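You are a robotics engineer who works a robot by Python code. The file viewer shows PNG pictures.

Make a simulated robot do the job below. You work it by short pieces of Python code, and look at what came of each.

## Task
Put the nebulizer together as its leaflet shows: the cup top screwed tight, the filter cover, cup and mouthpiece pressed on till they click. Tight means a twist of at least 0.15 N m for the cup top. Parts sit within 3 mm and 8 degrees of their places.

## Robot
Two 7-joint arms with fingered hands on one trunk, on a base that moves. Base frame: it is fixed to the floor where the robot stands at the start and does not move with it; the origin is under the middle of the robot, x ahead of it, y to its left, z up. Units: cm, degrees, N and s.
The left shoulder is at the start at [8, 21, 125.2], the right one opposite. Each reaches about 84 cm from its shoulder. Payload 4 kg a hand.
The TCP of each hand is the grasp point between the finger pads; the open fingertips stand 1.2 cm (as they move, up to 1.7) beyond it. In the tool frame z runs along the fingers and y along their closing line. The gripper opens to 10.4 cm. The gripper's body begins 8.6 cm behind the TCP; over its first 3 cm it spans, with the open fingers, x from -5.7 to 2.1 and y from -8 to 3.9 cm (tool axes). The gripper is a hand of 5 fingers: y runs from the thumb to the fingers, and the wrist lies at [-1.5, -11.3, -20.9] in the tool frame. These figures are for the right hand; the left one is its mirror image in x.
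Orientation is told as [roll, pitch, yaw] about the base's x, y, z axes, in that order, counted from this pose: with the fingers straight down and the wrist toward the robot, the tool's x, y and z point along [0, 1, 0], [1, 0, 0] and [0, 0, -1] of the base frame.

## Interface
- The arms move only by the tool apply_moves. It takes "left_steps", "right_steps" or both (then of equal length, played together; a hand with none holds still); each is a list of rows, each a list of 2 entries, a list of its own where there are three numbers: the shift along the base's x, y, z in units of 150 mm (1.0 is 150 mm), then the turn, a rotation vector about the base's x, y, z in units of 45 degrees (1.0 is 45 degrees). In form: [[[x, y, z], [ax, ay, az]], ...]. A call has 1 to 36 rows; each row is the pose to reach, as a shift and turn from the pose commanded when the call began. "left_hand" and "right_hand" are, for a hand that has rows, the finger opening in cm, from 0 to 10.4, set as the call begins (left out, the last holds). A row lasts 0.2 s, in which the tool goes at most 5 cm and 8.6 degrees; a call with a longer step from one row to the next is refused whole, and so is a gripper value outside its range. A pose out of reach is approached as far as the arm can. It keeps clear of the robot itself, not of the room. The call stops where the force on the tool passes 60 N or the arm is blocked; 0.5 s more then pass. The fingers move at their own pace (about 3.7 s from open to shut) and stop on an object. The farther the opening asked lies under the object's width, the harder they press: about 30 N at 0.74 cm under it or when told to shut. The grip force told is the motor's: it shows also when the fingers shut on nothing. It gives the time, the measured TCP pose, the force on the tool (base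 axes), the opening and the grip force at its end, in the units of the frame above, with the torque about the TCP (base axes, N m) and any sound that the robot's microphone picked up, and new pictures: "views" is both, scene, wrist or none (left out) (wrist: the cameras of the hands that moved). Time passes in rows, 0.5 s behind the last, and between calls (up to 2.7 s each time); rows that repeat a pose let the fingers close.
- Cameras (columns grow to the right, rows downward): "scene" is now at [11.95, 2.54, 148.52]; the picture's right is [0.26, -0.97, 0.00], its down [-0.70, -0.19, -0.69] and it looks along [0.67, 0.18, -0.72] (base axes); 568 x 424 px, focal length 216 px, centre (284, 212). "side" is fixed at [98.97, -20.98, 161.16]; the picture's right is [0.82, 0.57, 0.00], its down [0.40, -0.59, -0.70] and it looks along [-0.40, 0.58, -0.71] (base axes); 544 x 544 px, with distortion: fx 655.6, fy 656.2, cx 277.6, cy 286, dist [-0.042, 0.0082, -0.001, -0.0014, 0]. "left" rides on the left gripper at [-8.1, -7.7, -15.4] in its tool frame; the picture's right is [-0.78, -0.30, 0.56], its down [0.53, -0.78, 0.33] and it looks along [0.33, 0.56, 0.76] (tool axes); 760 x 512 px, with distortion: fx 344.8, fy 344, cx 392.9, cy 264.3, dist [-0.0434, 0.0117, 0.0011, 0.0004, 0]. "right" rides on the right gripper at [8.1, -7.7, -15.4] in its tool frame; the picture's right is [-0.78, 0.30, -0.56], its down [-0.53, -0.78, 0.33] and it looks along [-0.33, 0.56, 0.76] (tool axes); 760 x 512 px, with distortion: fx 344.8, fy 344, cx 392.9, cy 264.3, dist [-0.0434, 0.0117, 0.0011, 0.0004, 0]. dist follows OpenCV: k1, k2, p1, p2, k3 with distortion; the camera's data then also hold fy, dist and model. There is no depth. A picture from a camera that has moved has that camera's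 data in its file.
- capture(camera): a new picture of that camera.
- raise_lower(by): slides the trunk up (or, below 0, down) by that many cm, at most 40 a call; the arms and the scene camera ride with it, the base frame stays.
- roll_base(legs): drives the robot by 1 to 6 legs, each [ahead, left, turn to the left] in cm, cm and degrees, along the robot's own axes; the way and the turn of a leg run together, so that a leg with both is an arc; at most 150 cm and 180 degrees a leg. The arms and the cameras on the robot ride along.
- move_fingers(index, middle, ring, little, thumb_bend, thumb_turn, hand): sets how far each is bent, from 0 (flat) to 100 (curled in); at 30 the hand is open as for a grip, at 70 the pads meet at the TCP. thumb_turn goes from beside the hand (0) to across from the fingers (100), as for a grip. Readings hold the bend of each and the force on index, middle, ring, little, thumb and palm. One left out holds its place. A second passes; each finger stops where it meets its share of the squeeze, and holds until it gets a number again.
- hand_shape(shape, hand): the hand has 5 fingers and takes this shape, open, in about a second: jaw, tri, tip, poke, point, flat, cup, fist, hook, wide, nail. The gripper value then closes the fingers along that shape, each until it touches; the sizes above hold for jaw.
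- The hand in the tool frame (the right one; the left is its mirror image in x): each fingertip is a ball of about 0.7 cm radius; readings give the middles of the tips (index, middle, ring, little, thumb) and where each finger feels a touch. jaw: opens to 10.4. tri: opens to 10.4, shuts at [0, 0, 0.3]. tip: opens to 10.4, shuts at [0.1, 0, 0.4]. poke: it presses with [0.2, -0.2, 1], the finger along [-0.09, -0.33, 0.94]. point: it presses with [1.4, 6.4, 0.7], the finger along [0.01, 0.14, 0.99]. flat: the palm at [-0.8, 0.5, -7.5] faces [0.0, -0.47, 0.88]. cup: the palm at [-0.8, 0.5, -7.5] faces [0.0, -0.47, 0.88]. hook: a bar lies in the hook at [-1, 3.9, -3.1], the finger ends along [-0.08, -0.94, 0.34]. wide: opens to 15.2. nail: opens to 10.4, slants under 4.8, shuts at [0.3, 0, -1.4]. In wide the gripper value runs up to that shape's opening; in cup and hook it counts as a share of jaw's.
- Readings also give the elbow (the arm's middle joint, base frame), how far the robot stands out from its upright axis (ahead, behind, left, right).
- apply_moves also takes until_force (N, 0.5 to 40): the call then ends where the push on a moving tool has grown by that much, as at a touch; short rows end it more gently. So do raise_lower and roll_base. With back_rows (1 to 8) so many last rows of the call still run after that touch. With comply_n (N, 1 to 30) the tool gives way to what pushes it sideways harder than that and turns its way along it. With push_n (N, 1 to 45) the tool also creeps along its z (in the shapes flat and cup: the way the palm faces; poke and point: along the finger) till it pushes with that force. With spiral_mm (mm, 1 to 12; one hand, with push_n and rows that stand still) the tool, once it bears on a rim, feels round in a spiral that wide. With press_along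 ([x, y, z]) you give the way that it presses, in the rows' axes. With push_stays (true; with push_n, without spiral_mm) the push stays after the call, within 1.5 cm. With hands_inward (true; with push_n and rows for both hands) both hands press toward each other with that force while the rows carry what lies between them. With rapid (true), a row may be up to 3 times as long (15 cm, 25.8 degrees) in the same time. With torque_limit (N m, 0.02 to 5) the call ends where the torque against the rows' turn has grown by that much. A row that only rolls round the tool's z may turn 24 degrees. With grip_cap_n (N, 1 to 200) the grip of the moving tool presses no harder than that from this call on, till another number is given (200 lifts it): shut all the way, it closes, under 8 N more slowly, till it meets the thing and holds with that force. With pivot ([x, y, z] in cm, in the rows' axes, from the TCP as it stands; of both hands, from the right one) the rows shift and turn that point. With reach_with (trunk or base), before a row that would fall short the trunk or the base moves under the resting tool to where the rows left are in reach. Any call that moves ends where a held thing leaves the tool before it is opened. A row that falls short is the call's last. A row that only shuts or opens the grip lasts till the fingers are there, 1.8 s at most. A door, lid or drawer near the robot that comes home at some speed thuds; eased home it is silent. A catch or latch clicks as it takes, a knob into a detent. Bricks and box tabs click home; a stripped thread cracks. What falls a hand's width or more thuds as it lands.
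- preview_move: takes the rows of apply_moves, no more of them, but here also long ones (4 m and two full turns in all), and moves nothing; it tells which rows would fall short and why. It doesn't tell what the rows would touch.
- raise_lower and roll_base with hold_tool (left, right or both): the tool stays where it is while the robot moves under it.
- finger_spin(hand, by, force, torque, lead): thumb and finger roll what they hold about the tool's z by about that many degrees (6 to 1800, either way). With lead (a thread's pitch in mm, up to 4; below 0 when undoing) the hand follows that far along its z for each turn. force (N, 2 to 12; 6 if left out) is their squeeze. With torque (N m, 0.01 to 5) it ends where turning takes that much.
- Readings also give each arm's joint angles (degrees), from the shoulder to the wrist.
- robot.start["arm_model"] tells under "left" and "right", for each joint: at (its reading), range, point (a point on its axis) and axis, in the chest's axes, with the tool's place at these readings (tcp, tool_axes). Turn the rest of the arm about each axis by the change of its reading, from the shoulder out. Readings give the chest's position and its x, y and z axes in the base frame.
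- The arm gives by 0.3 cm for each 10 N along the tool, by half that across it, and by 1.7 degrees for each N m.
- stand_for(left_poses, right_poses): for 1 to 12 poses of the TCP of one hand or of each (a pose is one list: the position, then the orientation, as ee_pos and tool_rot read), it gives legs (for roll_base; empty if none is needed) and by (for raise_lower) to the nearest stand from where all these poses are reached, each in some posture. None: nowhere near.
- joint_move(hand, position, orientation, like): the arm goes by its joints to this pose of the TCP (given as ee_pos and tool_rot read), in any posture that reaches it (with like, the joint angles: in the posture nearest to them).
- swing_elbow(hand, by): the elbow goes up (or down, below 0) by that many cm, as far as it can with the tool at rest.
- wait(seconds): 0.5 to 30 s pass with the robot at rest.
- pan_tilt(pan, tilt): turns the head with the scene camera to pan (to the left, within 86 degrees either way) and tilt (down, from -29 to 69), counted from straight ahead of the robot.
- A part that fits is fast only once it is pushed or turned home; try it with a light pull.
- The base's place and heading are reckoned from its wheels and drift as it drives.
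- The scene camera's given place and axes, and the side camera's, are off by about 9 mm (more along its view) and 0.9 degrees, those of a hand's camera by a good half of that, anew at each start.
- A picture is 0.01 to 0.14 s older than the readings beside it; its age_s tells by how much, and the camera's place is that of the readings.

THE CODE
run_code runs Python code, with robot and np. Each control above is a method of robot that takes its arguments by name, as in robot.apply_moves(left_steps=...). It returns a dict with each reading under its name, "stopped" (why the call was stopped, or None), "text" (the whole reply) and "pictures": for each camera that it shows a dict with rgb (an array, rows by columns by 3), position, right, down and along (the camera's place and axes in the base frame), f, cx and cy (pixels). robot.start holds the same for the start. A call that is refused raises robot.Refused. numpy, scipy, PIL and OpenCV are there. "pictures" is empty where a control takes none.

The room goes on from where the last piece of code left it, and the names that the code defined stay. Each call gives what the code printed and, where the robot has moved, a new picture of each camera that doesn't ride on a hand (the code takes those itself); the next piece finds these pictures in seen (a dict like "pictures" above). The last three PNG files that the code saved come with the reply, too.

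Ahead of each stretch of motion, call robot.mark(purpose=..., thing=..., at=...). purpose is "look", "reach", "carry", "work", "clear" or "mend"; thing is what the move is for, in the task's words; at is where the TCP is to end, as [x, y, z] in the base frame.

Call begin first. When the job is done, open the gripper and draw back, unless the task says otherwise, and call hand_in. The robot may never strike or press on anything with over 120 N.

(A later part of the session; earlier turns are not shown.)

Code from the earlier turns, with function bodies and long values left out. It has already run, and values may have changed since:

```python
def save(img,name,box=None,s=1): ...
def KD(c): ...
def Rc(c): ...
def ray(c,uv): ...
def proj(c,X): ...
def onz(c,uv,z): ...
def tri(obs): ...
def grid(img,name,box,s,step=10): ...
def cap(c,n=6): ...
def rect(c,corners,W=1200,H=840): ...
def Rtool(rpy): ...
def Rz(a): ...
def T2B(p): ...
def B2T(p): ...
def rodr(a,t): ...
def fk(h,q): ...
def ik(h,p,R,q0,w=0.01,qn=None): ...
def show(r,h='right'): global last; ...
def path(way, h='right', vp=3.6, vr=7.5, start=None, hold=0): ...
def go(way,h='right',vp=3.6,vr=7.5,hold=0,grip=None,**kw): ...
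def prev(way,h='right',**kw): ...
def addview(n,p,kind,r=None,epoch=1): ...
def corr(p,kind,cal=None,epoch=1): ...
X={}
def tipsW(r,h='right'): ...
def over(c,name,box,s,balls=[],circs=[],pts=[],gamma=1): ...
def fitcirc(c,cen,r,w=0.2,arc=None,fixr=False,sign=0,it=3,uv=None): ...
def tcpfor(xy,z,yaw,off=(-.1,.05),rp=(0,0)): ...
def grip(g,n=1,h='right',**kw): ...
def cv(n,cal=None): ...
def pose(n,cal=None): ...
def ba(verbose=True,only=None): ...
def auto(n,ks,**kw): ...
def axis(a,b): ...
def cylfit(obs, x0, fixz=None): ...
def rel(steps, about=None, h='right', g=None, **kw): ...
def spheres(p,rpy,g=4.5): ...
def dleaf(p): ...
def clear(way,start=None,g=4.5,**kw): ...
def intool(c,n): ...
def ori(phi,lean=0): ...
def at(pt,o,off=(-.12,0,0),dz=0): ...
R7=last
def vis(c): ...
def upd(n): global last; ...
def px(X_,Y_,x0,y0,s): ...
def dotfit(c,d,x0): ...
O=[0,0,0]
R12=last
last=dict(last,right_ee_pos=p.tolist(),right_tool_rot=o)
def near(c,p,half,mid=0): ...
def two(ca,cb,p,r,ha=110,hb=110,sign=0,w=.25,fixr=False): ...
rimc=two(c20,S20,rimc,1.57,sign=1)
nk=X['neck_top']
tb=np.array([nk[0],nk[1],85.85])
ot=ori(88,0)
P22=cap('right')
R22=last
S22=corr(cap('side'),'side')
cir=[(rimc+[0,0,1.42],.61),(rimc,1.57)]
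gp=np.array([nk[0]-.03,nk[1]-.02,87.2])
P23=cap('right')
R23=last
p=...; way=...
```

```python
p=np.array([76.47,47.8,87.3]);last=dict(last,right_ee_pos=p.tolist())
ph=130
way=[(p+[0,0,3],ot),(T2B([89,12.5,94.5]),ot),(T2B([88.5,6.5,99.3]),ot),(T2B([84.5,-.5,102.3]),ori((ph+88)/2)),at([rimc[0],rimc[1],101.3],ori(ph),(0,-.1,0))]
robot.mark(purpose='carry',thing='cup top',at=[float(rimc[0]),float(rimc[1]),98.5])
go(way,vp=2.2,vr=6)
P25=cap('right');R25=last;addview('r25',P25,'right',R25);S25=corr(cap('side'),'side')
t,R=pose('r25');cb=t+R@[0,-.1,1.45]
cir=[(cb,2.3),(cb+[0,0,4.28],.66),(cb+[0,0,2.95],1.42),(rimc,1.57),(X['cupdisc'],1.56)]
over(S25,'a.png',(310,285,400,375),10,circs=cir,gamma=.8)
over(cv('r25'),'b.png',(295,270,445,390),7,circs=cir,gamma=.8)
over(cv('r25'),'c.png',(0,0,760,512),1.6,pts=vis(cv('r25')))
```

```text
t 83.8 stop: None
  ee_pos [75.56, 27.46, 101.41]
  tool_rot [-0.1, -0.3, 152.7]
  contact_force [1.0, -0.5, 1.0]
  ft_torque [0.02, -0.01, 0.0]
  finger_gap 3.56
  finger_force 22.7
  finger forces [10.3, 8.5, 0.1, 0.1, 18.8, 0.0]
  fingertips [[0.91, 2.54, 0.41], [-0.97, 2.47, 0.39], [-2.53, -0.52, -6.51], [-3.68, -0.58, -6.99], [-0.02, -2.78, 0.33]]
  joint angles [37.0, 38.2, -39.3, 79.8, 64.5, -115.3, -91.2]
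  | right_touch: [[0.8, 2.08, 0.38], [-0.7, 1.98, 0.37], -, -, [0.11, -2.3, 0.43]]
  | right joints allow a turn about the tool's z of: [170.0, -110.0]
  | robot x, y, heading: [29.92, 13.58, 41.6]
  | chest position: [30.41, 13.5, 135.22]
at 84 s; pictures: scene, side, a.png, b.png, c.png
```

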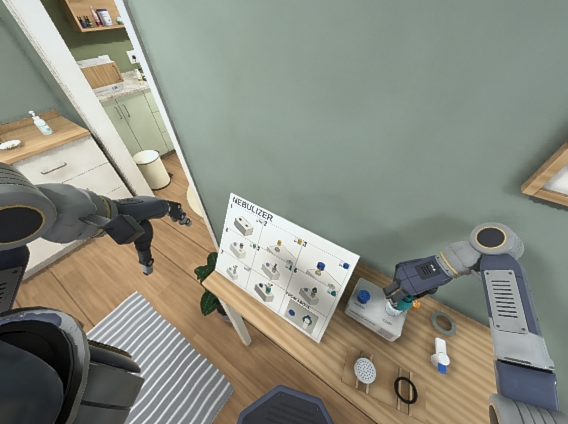

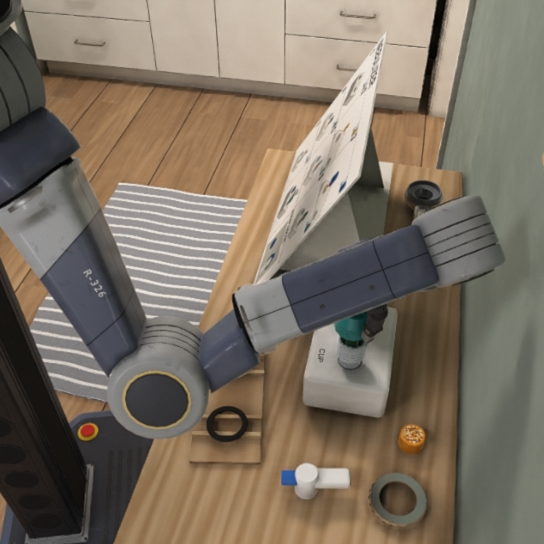

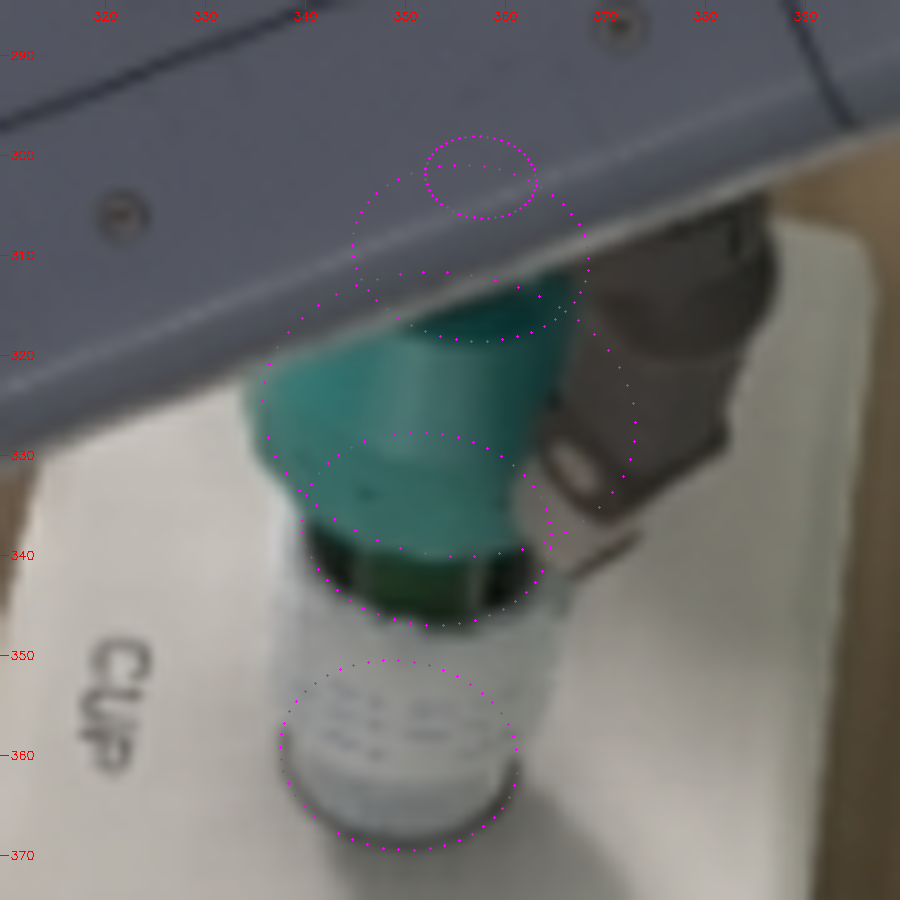

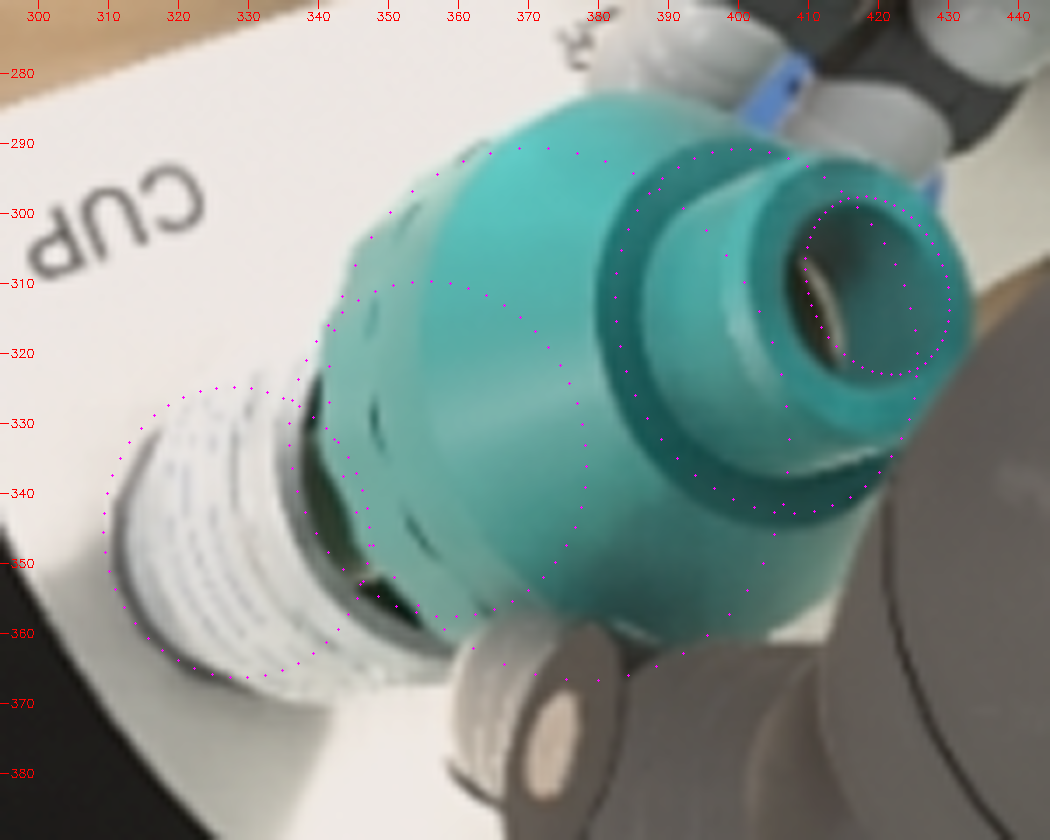

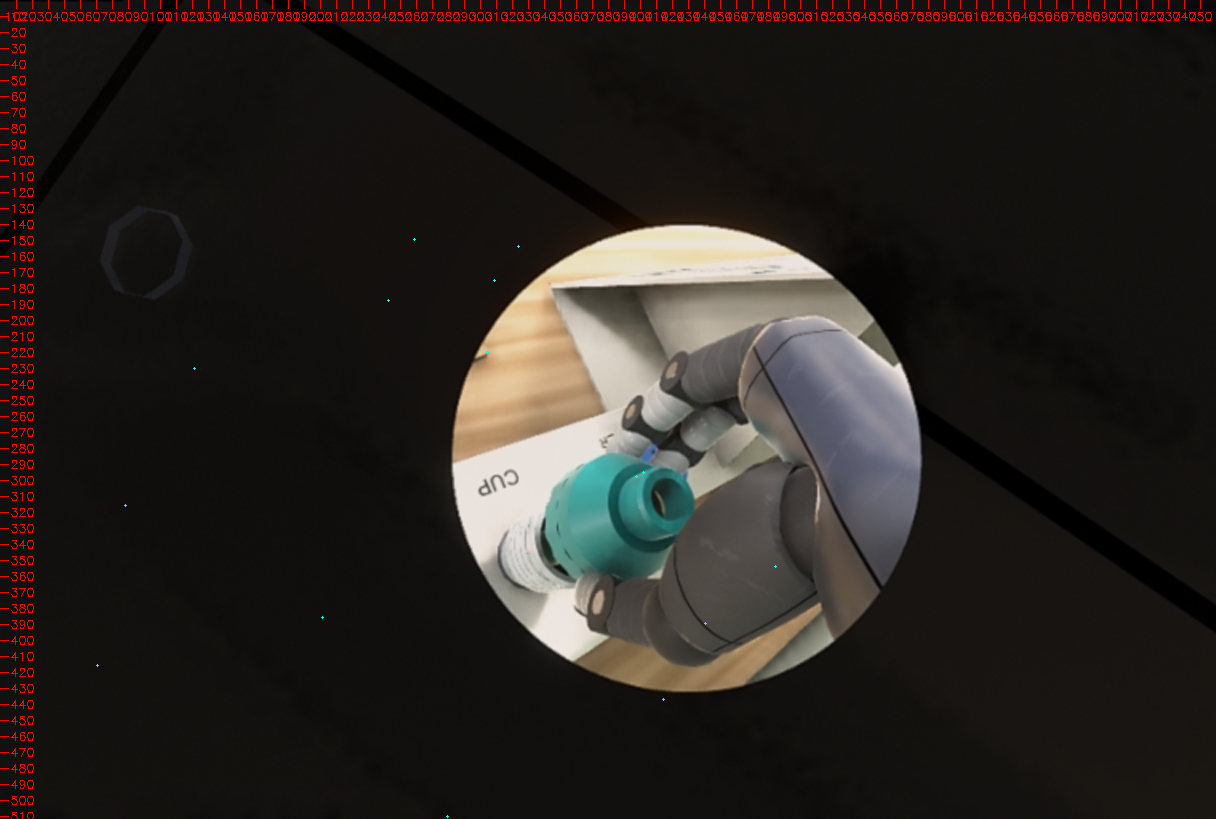

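```python
def camgap(q):
    t,R,pts=fk('right',q);c=t+R@[8.6,-8.5,-16.5];a,b=pts[4],pts[5];s=np.clip((c-a)@(b-a)/((b-a)@(b-a)),0,1);return np.linalg.norm(c-a-s*(b-a))
for r in (R7,R12,R22,R25): print(r['right_tool_rot'],round(camgap(r['right_joint angles']),1))
def capcircles(n,zb,xy):
    c=cv(n);t,R=pose(n);out=[]
    for hh,r,half,sg in [(4.28,.66,100,1),(2.95,1.43,95,1),(1.75,2.25,70,0),(0,2.25,60,0)]:
        p=np.array([xy[0],xy[1],zb+hh]);a=fitcirc(c,p,r,arc=near(c,p,half),sign=sg,w=.25,fixr=hh<2)
        print('  ',n,hh,(R.T@(a[0]-t)).round(2),'r',round(a[1],2),round(a[2],3),a[0].round(2));out.append(a[0])
    return out
capcircles('r23',85.84,nk);o25=capcircles('r25',pose('r25')[0][2]-1.45,cb)
c25=cv('r25')
print('rim',fitcirc(c25,rimc,1.57,arc=near(c25,rimc,55),sign=1,fixr=True),fitcirc(S25,rimc,1.55,arc=near(S25,rimc,70),sign=1,fixr=True))
print('disc',fitcirc(c25,X['cupdisc'],1.56,arc=near(c25,rimc,60),sign=1,fixr=True))
print('cap bottom side',fitcirc(S25,cb,2.3,arc=near(S25,cb,45,-25),fixr=True,w=.35))
print('cap shoulder side',fitcirc(S25,cb+[0,0,2.95],1.43,arc=near(S25,cb,35),sign=1,fixr=True))
```

```text
[-6.7, -1.5, 97.2] 7.9
[-13.3, -3.8, 97.7] 7.2
[0.3, 0.3, 110.3] 7.1
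[-0.1, -0.3, 152.7] 0.7
   r23 4.28 [ 0.03 -0.19 -2.83] r 0.69 0.007 [76.51 47.65 90.12]
   r23 2.95 [-0.02 -0.14 -1.5 ] r 1.52 0.007 [76.54 47.71 88.79]
   r23 1.75 [ 0.05 -0.23 -0.3 ] r 2.25 0.008 [76.51 47.6  87.59]
   r23 0 [ 0.07 -0.27  1.45] r 2.25 0.023 [76.5  47.56 85.84]
   r25 4.28 [ 0.11 -0.23 -2.83] r 0.68 0.007 [ 75.73  27.24 104.24]
   r25 2.95 [ 0.06 -0.16 -1.5 ] r 1.5 0.007 [ 75.68  27.33 102.91]
   r25 1.75 [ 0.12 -0.18 -0.3 ] r 2.25 0.01 [ 75.67  27.27 101.71]
   r25 0 [ 0.13 -0.19  1.45] r 2.25 0.023 [75.67 27.27 99.96]
rim (array([75.70515566, 27.52055693, 97.64      ]), 1.57, 0.011507966788815827, np.float64(1.0)) (array([75.53796165, 27.45232377, 97.64      ]), 1.55, 0.012082744906532605, np.float64(1.0))
disc (array([75.69324071, 27.57690133, 92.92603556]), 1.56, 0.006063378439511324, np.float64(1.0))
cap bottom side (array([75.52459491, 27.25161888, 99.95949849]), 2.3, 0.021398641006028063, np.float64(1.0))
cap shoulder side (array([ 75.44217854,  27.2388356 , 102.90949849]), 1.43, 0.017715063622192773, np.float64(0.9583333333333334))
at 84 s; pictures: none, as the robot has not moved
```

```python
ab=np.array([75.6,27.37,99.96])-pose('r25')[0]
d=np.array([.08,.18,0]);rv=np.array([-.6,-1.15,0])
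st=[(d*.5+[0,0,-.25],rv*.5)]+[(d+[0,0,-z],rv) for z in (.75,1.3,1.8,2.15,2.4,2.6,2.8,3.0,3.2,3.4,3.6)]
rel(st,ab,until_force=3)
P26=cap('right');R26=last;addview('r26',P26,'right',R26);S26=corr(cap('side'),'side')
t,R=pose('r26');cb=np.array([rimc[0],rimc[1],t[2]-1.45]);print(cb)
cir=[(cb,2.25),(cb+[0,0,4.28],.68),(cb+[0,0,2.95],1.5),(X['cupdisc'],1.56)]
over(S26,'a.png',(310,285,400,375),10,circs=cir,gamma=.8)
over(cv('r26'),'b.png',(295,270,445,390),7,circs=cir,gamma=.8)
```

```text
t 86.4 stop: stopped in row 11 (right hand): the force on the tool changed by as much as was asked; the commanded pose now lies on the row's line, as far along as the tool got
  ee_pos [75.61, 27.6, 98.32]
  tool_rot [0.2, 1.0, 152.6]
  contact_force [0.3, 3.3, -2.7]
  ft_torque [-0.03, -0.04, 0.0]
  finger_gap 3.51
  finger_force 22.1
  finger forces [10.9, 9.4, 0.1, 0.0, 18.7, 0.0]
  fingertips [[0.91, 2.54, 0.41], [-0.97, 2.47, 0.39], [-2.53, -0.52, -6.51], [-3.68, -0.58, -6.99], [-0.09, -2.65, 0.27]]
  joint angles [45.0, 41.8, -56.6, 77.6, 71.4, -105.1, -91.1]
  | right_touch: [[0.82, 2.12, 0.42], [-0.63, 1.98, 0.44], -, -, [0.0, -2.35, 0.34]]
  | right joints allow a turn about the tool's z of: [180.0, -110.0]
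  | robot x, y, heading: [29.92, 13.58, 41.6]
  | chest position: [30.41, 13.52, 135.04]
  | stopped in row 11 (right hand): the force on the tool changed by as much as was asked; the commanded pose now lies on the row's line, as far along as the tool got
[75.55 27.43 96.87]
at 86 s; pictures: scene, side, a.png, b.png
```

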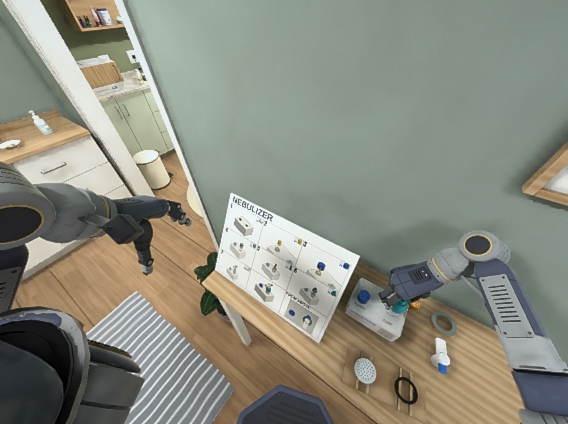

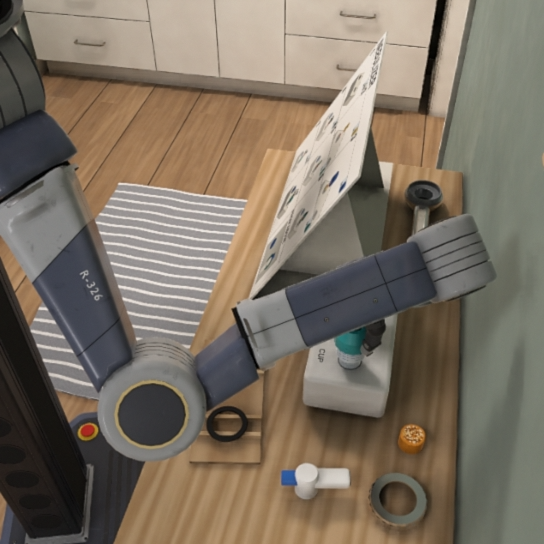

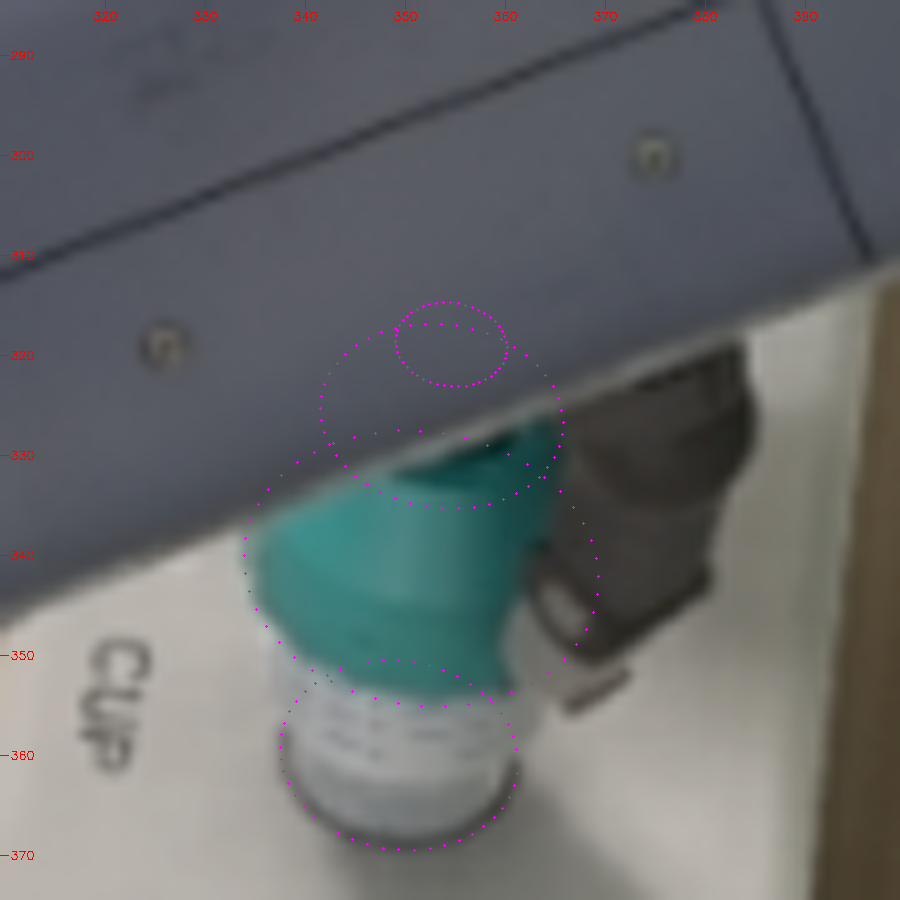

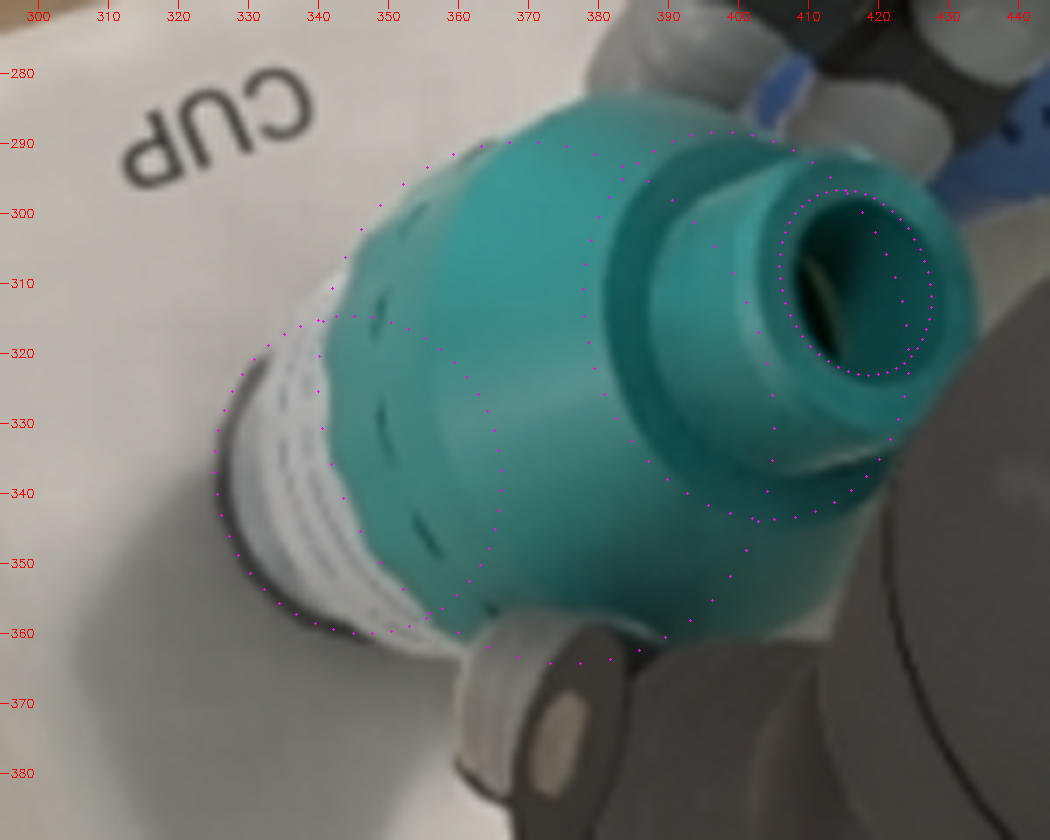

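```python
def turn(total,step,about,d=(0,0,0),preview=False,**kw):
    n=int(np.ceil(abs(total)/step))+1
    w=np.minimum(1,np.minimum(np.arange(n)+1,n-np.arange(n))/2.);cs=np.cumsum(w)/w.sum()
    st=[(np.array([d[0],d[1],0])*min(1,(i+1)/2)+[0,0,d[2]*c],[0,0,total*c]) for i,c in enumerate(cs)]
    if preview:
        print(robot.preview_move(right_steps=[[(s/15).tolist(),(np.array(r)/45).tolist()] for s,r in st])['text']);return
    return rel(st,about,**kw)
clear([(last['right_ee_pos'],[0,1,12.6])])
ab=R@[.04,-.15,0];ab[2]=0
turn(-140,6,ab,preview=True)
robot.mark(purpose='work',thing='cup top',at=[75.6,27.5,98.2])
turn(-140,6,ab,d=(0,.08,-.1),torque_limit=.15,push_n=3,grip_cap_n=16)
print('camgap',camgap(last['right_joint angles']))
def look(n,circs,boxS=(310,285,400,375),boxH=(295,270,445,390)):
    global Sn
    addview(n,cap('right'),'right',last);Sn=corr(cap('side'),'side')
    over(Sn,'a.png',boxS,10,circs=circs,gamma=.8);over(cv(n),'b.png',boxH,7,circs=circs,gamma=.8)
look('r27',cir)
```

```text
21 {'leaf': (np.float64(3.9), 'cam', 20), 'wall': (np.float64(2.7), 'wrist', 0)}
every row is in reach
right fingertips at the last pose, as now bent (base frame): [[78.0, 29.1, 98.0], [78.2, 27.2, 98.0], [75.8, 25.1, 104.9], [76.0, 23.9, 105.4], [73.0, 26.9, 98.2]]
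t 91.8 stop: None
  ee_pos [75.75, 27.32, 98.34]
  tool_rot [0.1, 1.3, 12.4]
  contact_force [-3.0, -5.8, 4.7]
  ft_torque [-0.07, 0.18, 0.06]
  finger_gap 3.78
  finger_force 15.9
  finger forces [6.8, 7.5, 0.0, 0.0, 17.6, 0.0]
  fingertips [[0.79, 2.54, 0.35], [-0.88, 2.28, 0.25], [-2.53, -0.42, -6.48], [-3.68, -0.58, -6.99], [-0.07, -2.96, 0.27]]
  joint angles [44.1, 4.4, -58.5, 112.3, -20.2, -87.7, 40.1]
  | right_touch: [[0.68, 1.98, 0.31], [-0.56, 1.94, 0.36], -, -, [-0.1, -2.47, 0.39]]
  | right joints allow a turn about the tool's z of: [40.0, -250.0]
  | robot x, y, heading: [29.92, 13.58, 41.6]
  | chest position: [30.21, 13.38, 135.1]
camgap 11.386097205314156
at 92 s; pictures: scene, side, a.png, b.png
```

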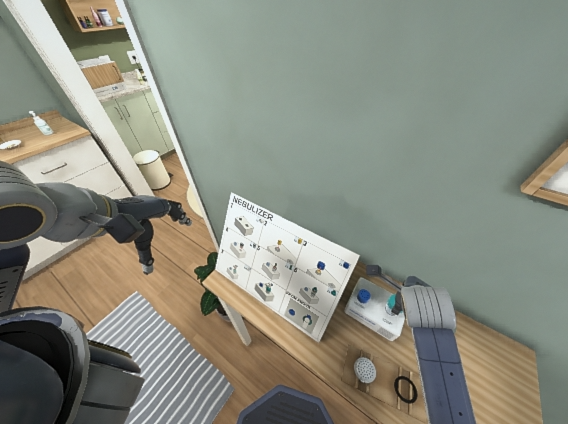

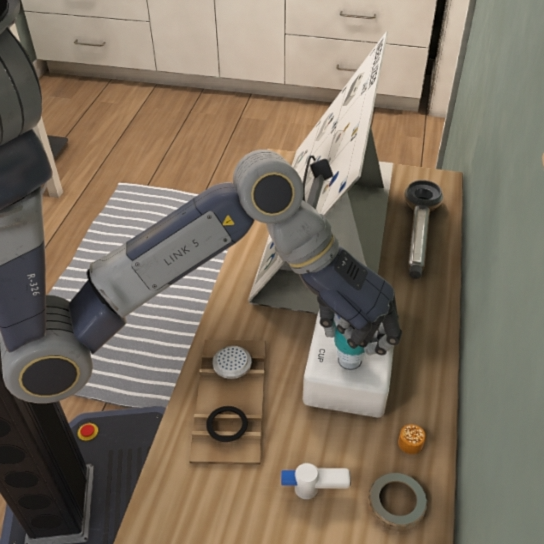

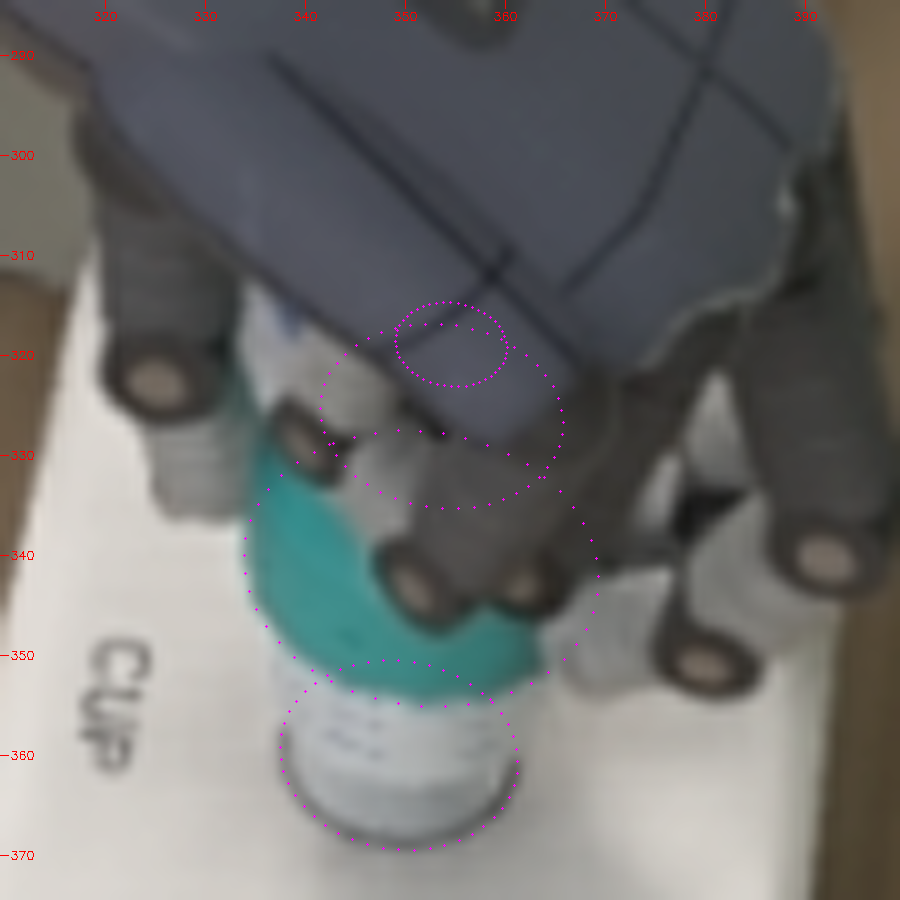

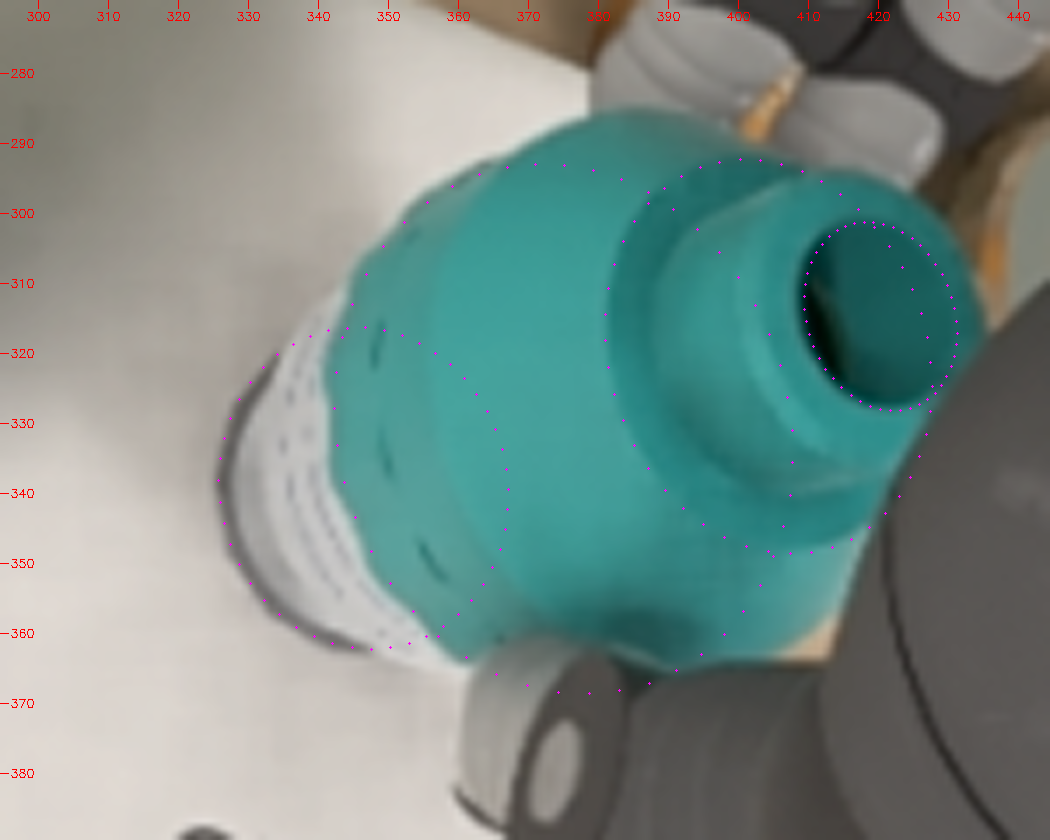

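```python
robot.mark(purpose='work',thing='cup top',at=[75.55,27.45,98.3])
rel([([-.08,-.12,.05],O)],g=5.8)
ax=np.array([75.55,27.43,98.3])
go([at(ax,[0,0,65],(0,-.1,0)),at(ax,[0,0,118],(0,-.1,0))],vr=8)
print('camgap',camgap(last['right_joint angles']))
look('r28',cir)
o28=capcircles('r28',96.9,ax)
c=cv('r28');print('disc',fitcirc(c,X['cupdisc'],1.56,arc=near(c,rimc,60),sign=1,fixr=True))
```

```text
t 92.5 stop: None
  ee_pos [75.9, 27.47, 98.13]
  tool_rot [0.1, 1.2, 12.5]
  contact_force [-0.8, -1.0, 0.9]
  ft_torque [0.01, 0.02, 0.05]
  finger_gap 4.29
  finger_force 0.0
  finger forces [0.0, 0.1, 0.0, 0.0, 0.7, 0.0]
  fingertips [[0.76, 2.69, 0.3], [-0.85, 2.59, 0.36], [-2.53, -0.42, -6.48], [-3.68, -0.58, -6.99], [-0.22, -3.23, 0.36]]
  joint angles [44.1, 4.2, -58.5, 112.3, -20.4, -87.6, 40.1]
  | right_touch: [-, -, -, -, [-0.02, -2.5, 0.36]]
  | right joints allow a turn about the tool's z of: [40.0, -250.0]
  | robot x, y, heading: [29.93, 13.58, 41.6]
  | chest position: [30.41, 13.45, 135.11]
t 96.1 stop: None
  ee_pos [75.35, 27.58, 98.46]
  tool_rot [0.1, -0.2, 118.5]
  contact_force [-0.8, -0.3, -0.3]
  ft_torque [-0.04, 0.02, -0.01]
  finger_gap 5.73
  finger_force 0.1
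  finger forces [0.0, 0.0, 0.1, 0.0, 0.1, 0.0]
  fingertips [[0.8, 3.49, 0.31], [-0.9, 3.59, 0.44], [-2.54, -0.68, -5.55], [-3.58, -0.76, -6.17], [0.02, -3.68, 0.26]]
  joint angles [51.7, 26.0, -47.7, 92.2, 56.8, -97.8, -68.3]
  | right joints allow a turn about the tool's z of: [140.0, -140.0]
  | robot x, y, heading: [29.92, 13.58, 41.6]
  | chest position: [30.46, 13.46, 135.12]
camgap 5.15806887999345
   r28 4.28 [-0.19 -0.21 -2.72] r 0.66 0.008 [ 75.63  27.48 101.18]
   r28 2.95 [-0.26 -0.16 -1.39] r 1.5 0.007 [75.66 27.57 99.85]
   r28 1.75 [-0.21 -0.22 -0.19] r 2.25 0.008 [75.64 27.48 98.65]
   r28 0 [-0.19 -0.24  1.56] r 2.25 0.022 [75.63 27.46 96.9 ]
disc (array([75.63538998, 27.50738895, 92.92603556]), 1.56, 0.011441980208412916, np.float64(1.0))
at 96 s; pictures: scene, side, a.png, b.png
```

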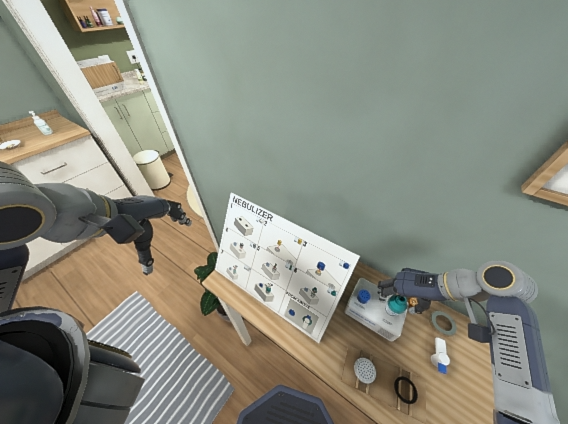

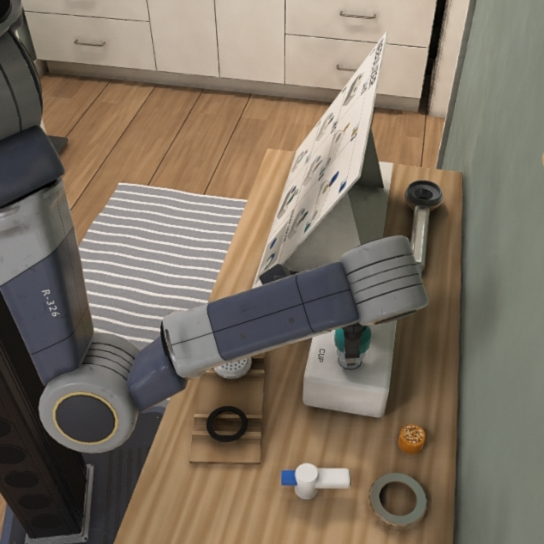

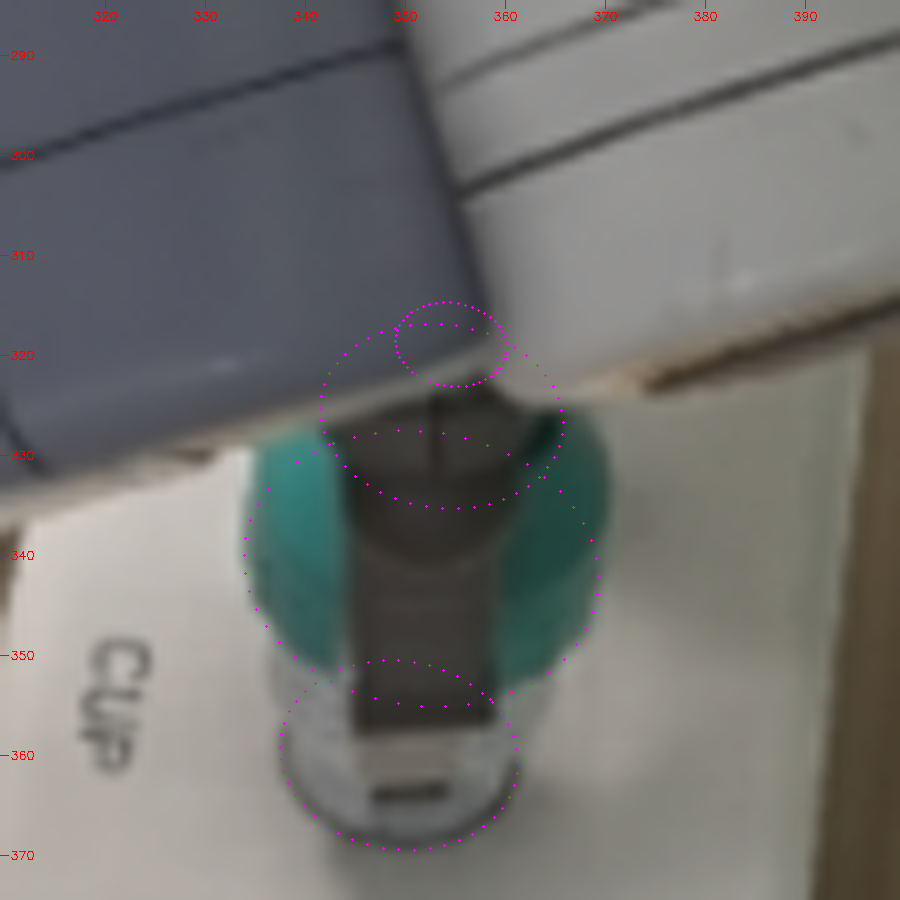

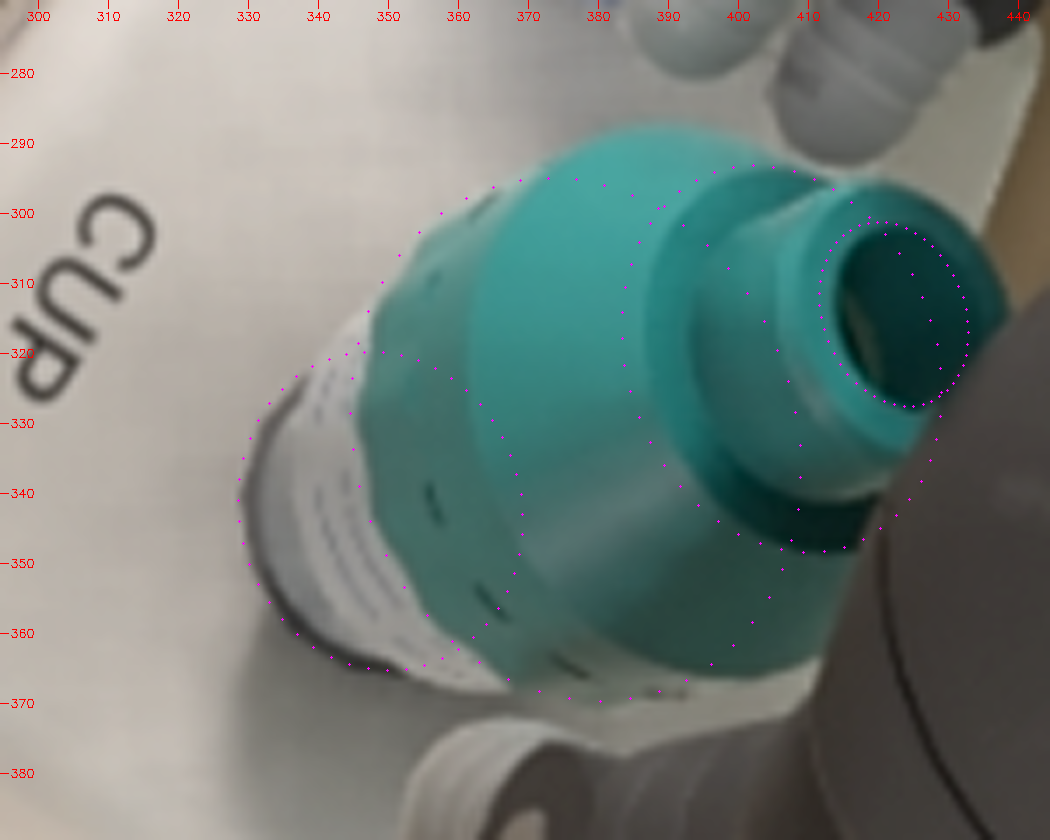

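```python
rel([([.2,.02,-.15],O)]*4,g=0,grip_cap_n=16)
R=Rtool(last['right_tool_rot']);ab=R@[0,-.13,0];ab[2]=0
turn(-108,4,ab,d=(0,0,-.08),torque_limit=.15,push_n=4)
look('r29',cir)
```

```text
t 97.4 stop: None
  ee_pos [75.64, 27.4, 98.23]
  tool_rot [0.1, -0.2, 118.3]
  contact_force [0.0, -0.5, -0.3]
  ft_torque [-0.03, -0.06, -0.02]
  finger_gap 3.9
  finger_force 16.0
  finger forces [6.5, 5.4, 0.1, 0.1, 11.8, 0.0]
  fingertips [[0.95, 2.75, 0.38], [-0.92, 2.62, 0.49], [-2.53, -0.68, -5.79], [-3.61, -0.75, -6.44], [0.01, -2.65, 0.3]]
  joint angles [51.7, 26.3, -47.5, 91.7, 56.8, -97.7, -68.6]
  | right_touch: [[0.68, 2.12, 0.39], [-0.75, 2.28, 0.38], -, -, [0.03, -2.2, 0.36]]
  | right joints allow a turn about the tool's z of: [140.0, -140.0]
  | robot x, y, heading: [29.92, 13.58, 41.6]
  | chest position: [30.36, 13.39, 135.03]
t 103.3 stop: None
  ee_pos [75.74, 27.33, 98.05]
  tool_rot [0.2, -0.2, 10.2]
  contact_force [-3.4, -0.5, 5.1]
  ft_torque [0.0, 0.08, 0.03]
  finger_gap 3.68
  finger_force 15.7
  finger forces [6.8, 6.6, 0.1, 0.0, 17.1, 0.0]
  fingertips [[0.88, 2.5, 0.39], [-0.85, 2.42, 0.31], [-2.58, -0.45, -6.53], [-3.71, -0.53, -7.15], [0.01, -2.96, 0.34]]
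  joint angles [40.8, 2.5, -55.9, 112.1, -24.0, -86.4, 42.3]
  | right_touch: [[0.75, 1.93, 0.45], [-0.68, 2.03, 0.33], -, -, [-0.06, -2.47, 0.34]]
  | right joints allow a turn about the tool's z of: [40.0, -250.0]
  | robot x, y, heading: [29.92, 13.58, 41.6]
  | chest position: [30.17, 13.43, 135.11]
at 103 s; pictures: scene, side, a.png, b.png
```

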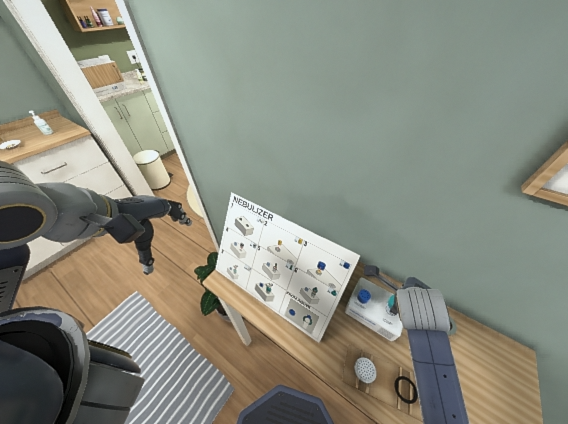

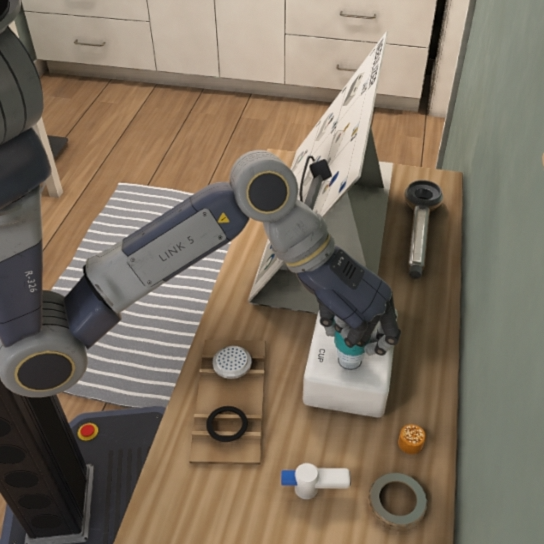

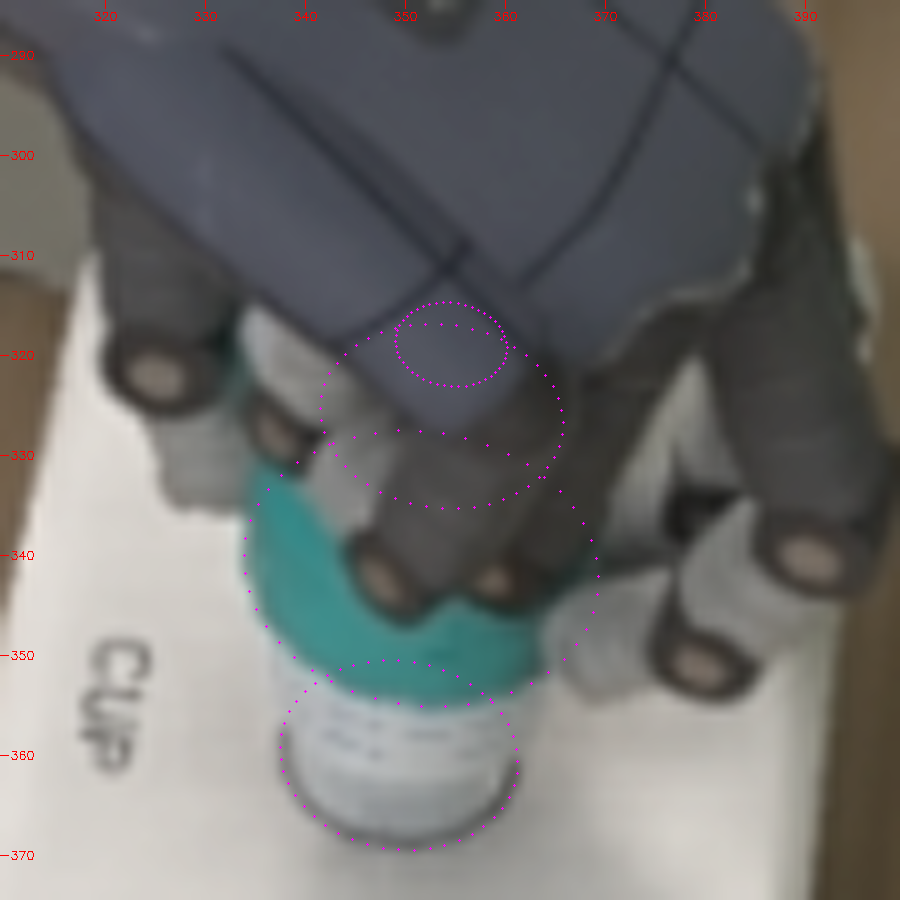

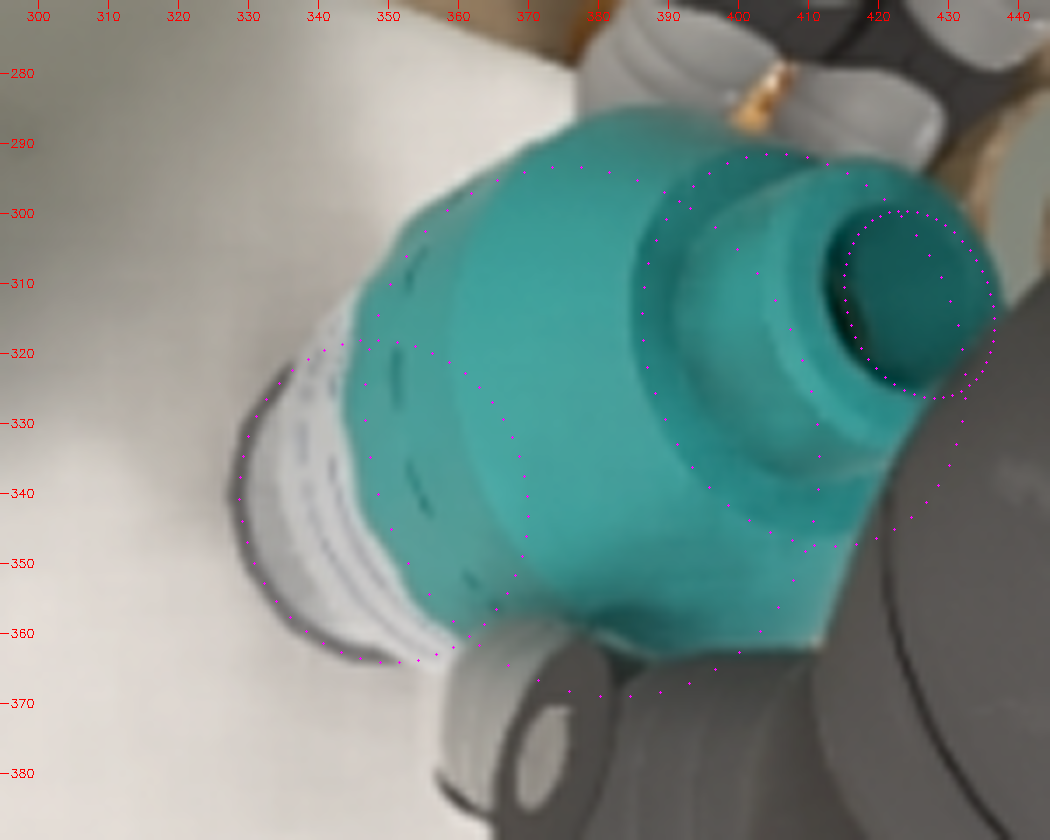

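```python
def regrip(z,yaw=112):
    grip(5.8)
    ax=np.array([75.55,27.43,z]);p=np.array(last['right_ee_pos']);R=Rtool(last['right_tool_rot']);ab=R@[0,-.13,0];ab[2]=0
    turn(yaw-last['right_tool_rot'][2],8,ab,d=(0,0,z-p[2]))
    grip(0,grip_cap_n=16)
regrip(98.15)
R=Rtool(last['right_tool_rot']);ab=R@[0,-.13,0];ab[2]=0
turn(-102,3,ab,d=(0,0,-.06),torque_limit=.15,push_n=4)
look('r30',cir)
```

```text
t 106.0 stop: None
  ee_pos [75.75, 27.32, 98.08]
  tool_rot [-0.1, -0.3, 10.2]
  contact_force [-0.5, -0.5, 0.0]
  ft_torque [0.03, 0.02, 0.02]
  finger_gap 5.84
  finger_force 0.2
  finger forces [0.0, 0.0, 0.0, 0.0, 0.1, 0.1]
  fingertips [[0.81, 3.57, 0.45], [-0.76, 3.57, 0.38], [-2.48, -0.71, -5.63], [-3.71, -0.83, -6.25], [0.05, -3.68, 0.32]]
  joint angles [40.7, 2.5, -55.9, 112.3, -24.2, -86.8, 42.5]
  | right joints allow a turn about the tool's z of: [40.0, -250.0]
  | robot x, y, heading: [29.92, 13.58, 41.6]
  | chest position: [30.39, 13.47, 135.16]
t 109.2 stop: None
  ee_pos [75.62, 27.56, 97.88]
  tool_rot [0.0, -0.3, 112.0]
  contact_force [-0.4, 0.0, 0.1]
  ft_torque [0.01, 0.0, 0.01]
  finger_gap 5.84
  finger_force 0.0
  finger forces [0.0, 0.1, 0.1, 0.1, 0.1, 0.1]
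  fingertips [[0.81, 3.57, 0.45], [-0.76, 3.57, 0.38], [-2.43, -0.75, -5.47], [-3.69, -0.78, -6.17], [0.05, -3.68, 0.32]]
  joint angles [50.4, 22.1, -43.4, 94.2, 51.9, -96.6, -65.6]
  | right joints allow a turn about the tool's z of: [140.0, -150.0]
  | robot x, y, heading: [29.92, 13.58, 41.6]
  | chest position: [30.44, 13.46, 135.24]
t 110.7 stop: None
  ee_pos [75.59, 27.58, 97.86]
  tool_rot [-0.1, -0.3, 111.8]
  contact_force [0.1, 0.5, -0.4]
  ft_torque [0.01, 0.01, -0.01]
  finger_gap 3.79
  finger_force 16.8
  finger forces [8.1, 7.4, 0.0, 0.1, 15.2, 0.0]
  fingertips [[0.87, 2.59, 0.45], [-0.89, 2.53, 0.41], [-2.45, -0.65, -5.93], [-3.55, -0.75, -6.56], [-0.01, -2.7, 0.31]]
  joint angles [50.4, 22.1, -43.4, 94.3, 51.9, -96.5, -65.5]
  | right_touch: [[0.86, 2.2, 0.47], [-0.83, 2.13, 0.37], -, -, [0.07, -2.28, 0.27]]
  | right joints allow a turn about the tool's z of: [140.0, -150.0]
  | robot x, y, heading: [29.92, 13.58, 41.6]
  | chest position: [30.42, 13.48, 135.24]
t 118.0 stop: None
  ee_pos [75.82, 27.27, 97.8]
  tool_rot [-0.1, -0.2, 10.1]
  contact_force [-1.7, -1.3, 3.8]
  ft_torque [0.01, 0.0, 0.04]
  finger_gap 3.72
  finger_force 15.9
  finger forces [8.1, 7.0, 0.1, 0.1, 17.0, 0.1]
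  fingertips [[0.91, 2.5, 0.44], [-0.75, 2.39, 0.26], [-2.48, -0.53, -6.52], [-3.72, -0.53, -7.1], [0.04, -2.9, 0.31]]
  joint angles [37.8, 2.2, -52.6, 111.6, -24.4, -86.1, 42.3]
  | right_touch: [[0.75, 2.15, 0.31], [-0.69, 2.0, 0.27], -, -, [0.24, -2.33, 0.34]]
  | right joints allow a turn about the tool's z of: [40.0, -250.0]
  | robot x, y, heading: [29.92, 13.58, 41.6]
  | chest position: [30.22, 13.47, 135.17]
at 118 s; pictures: scene, side, a.png, b.png
```

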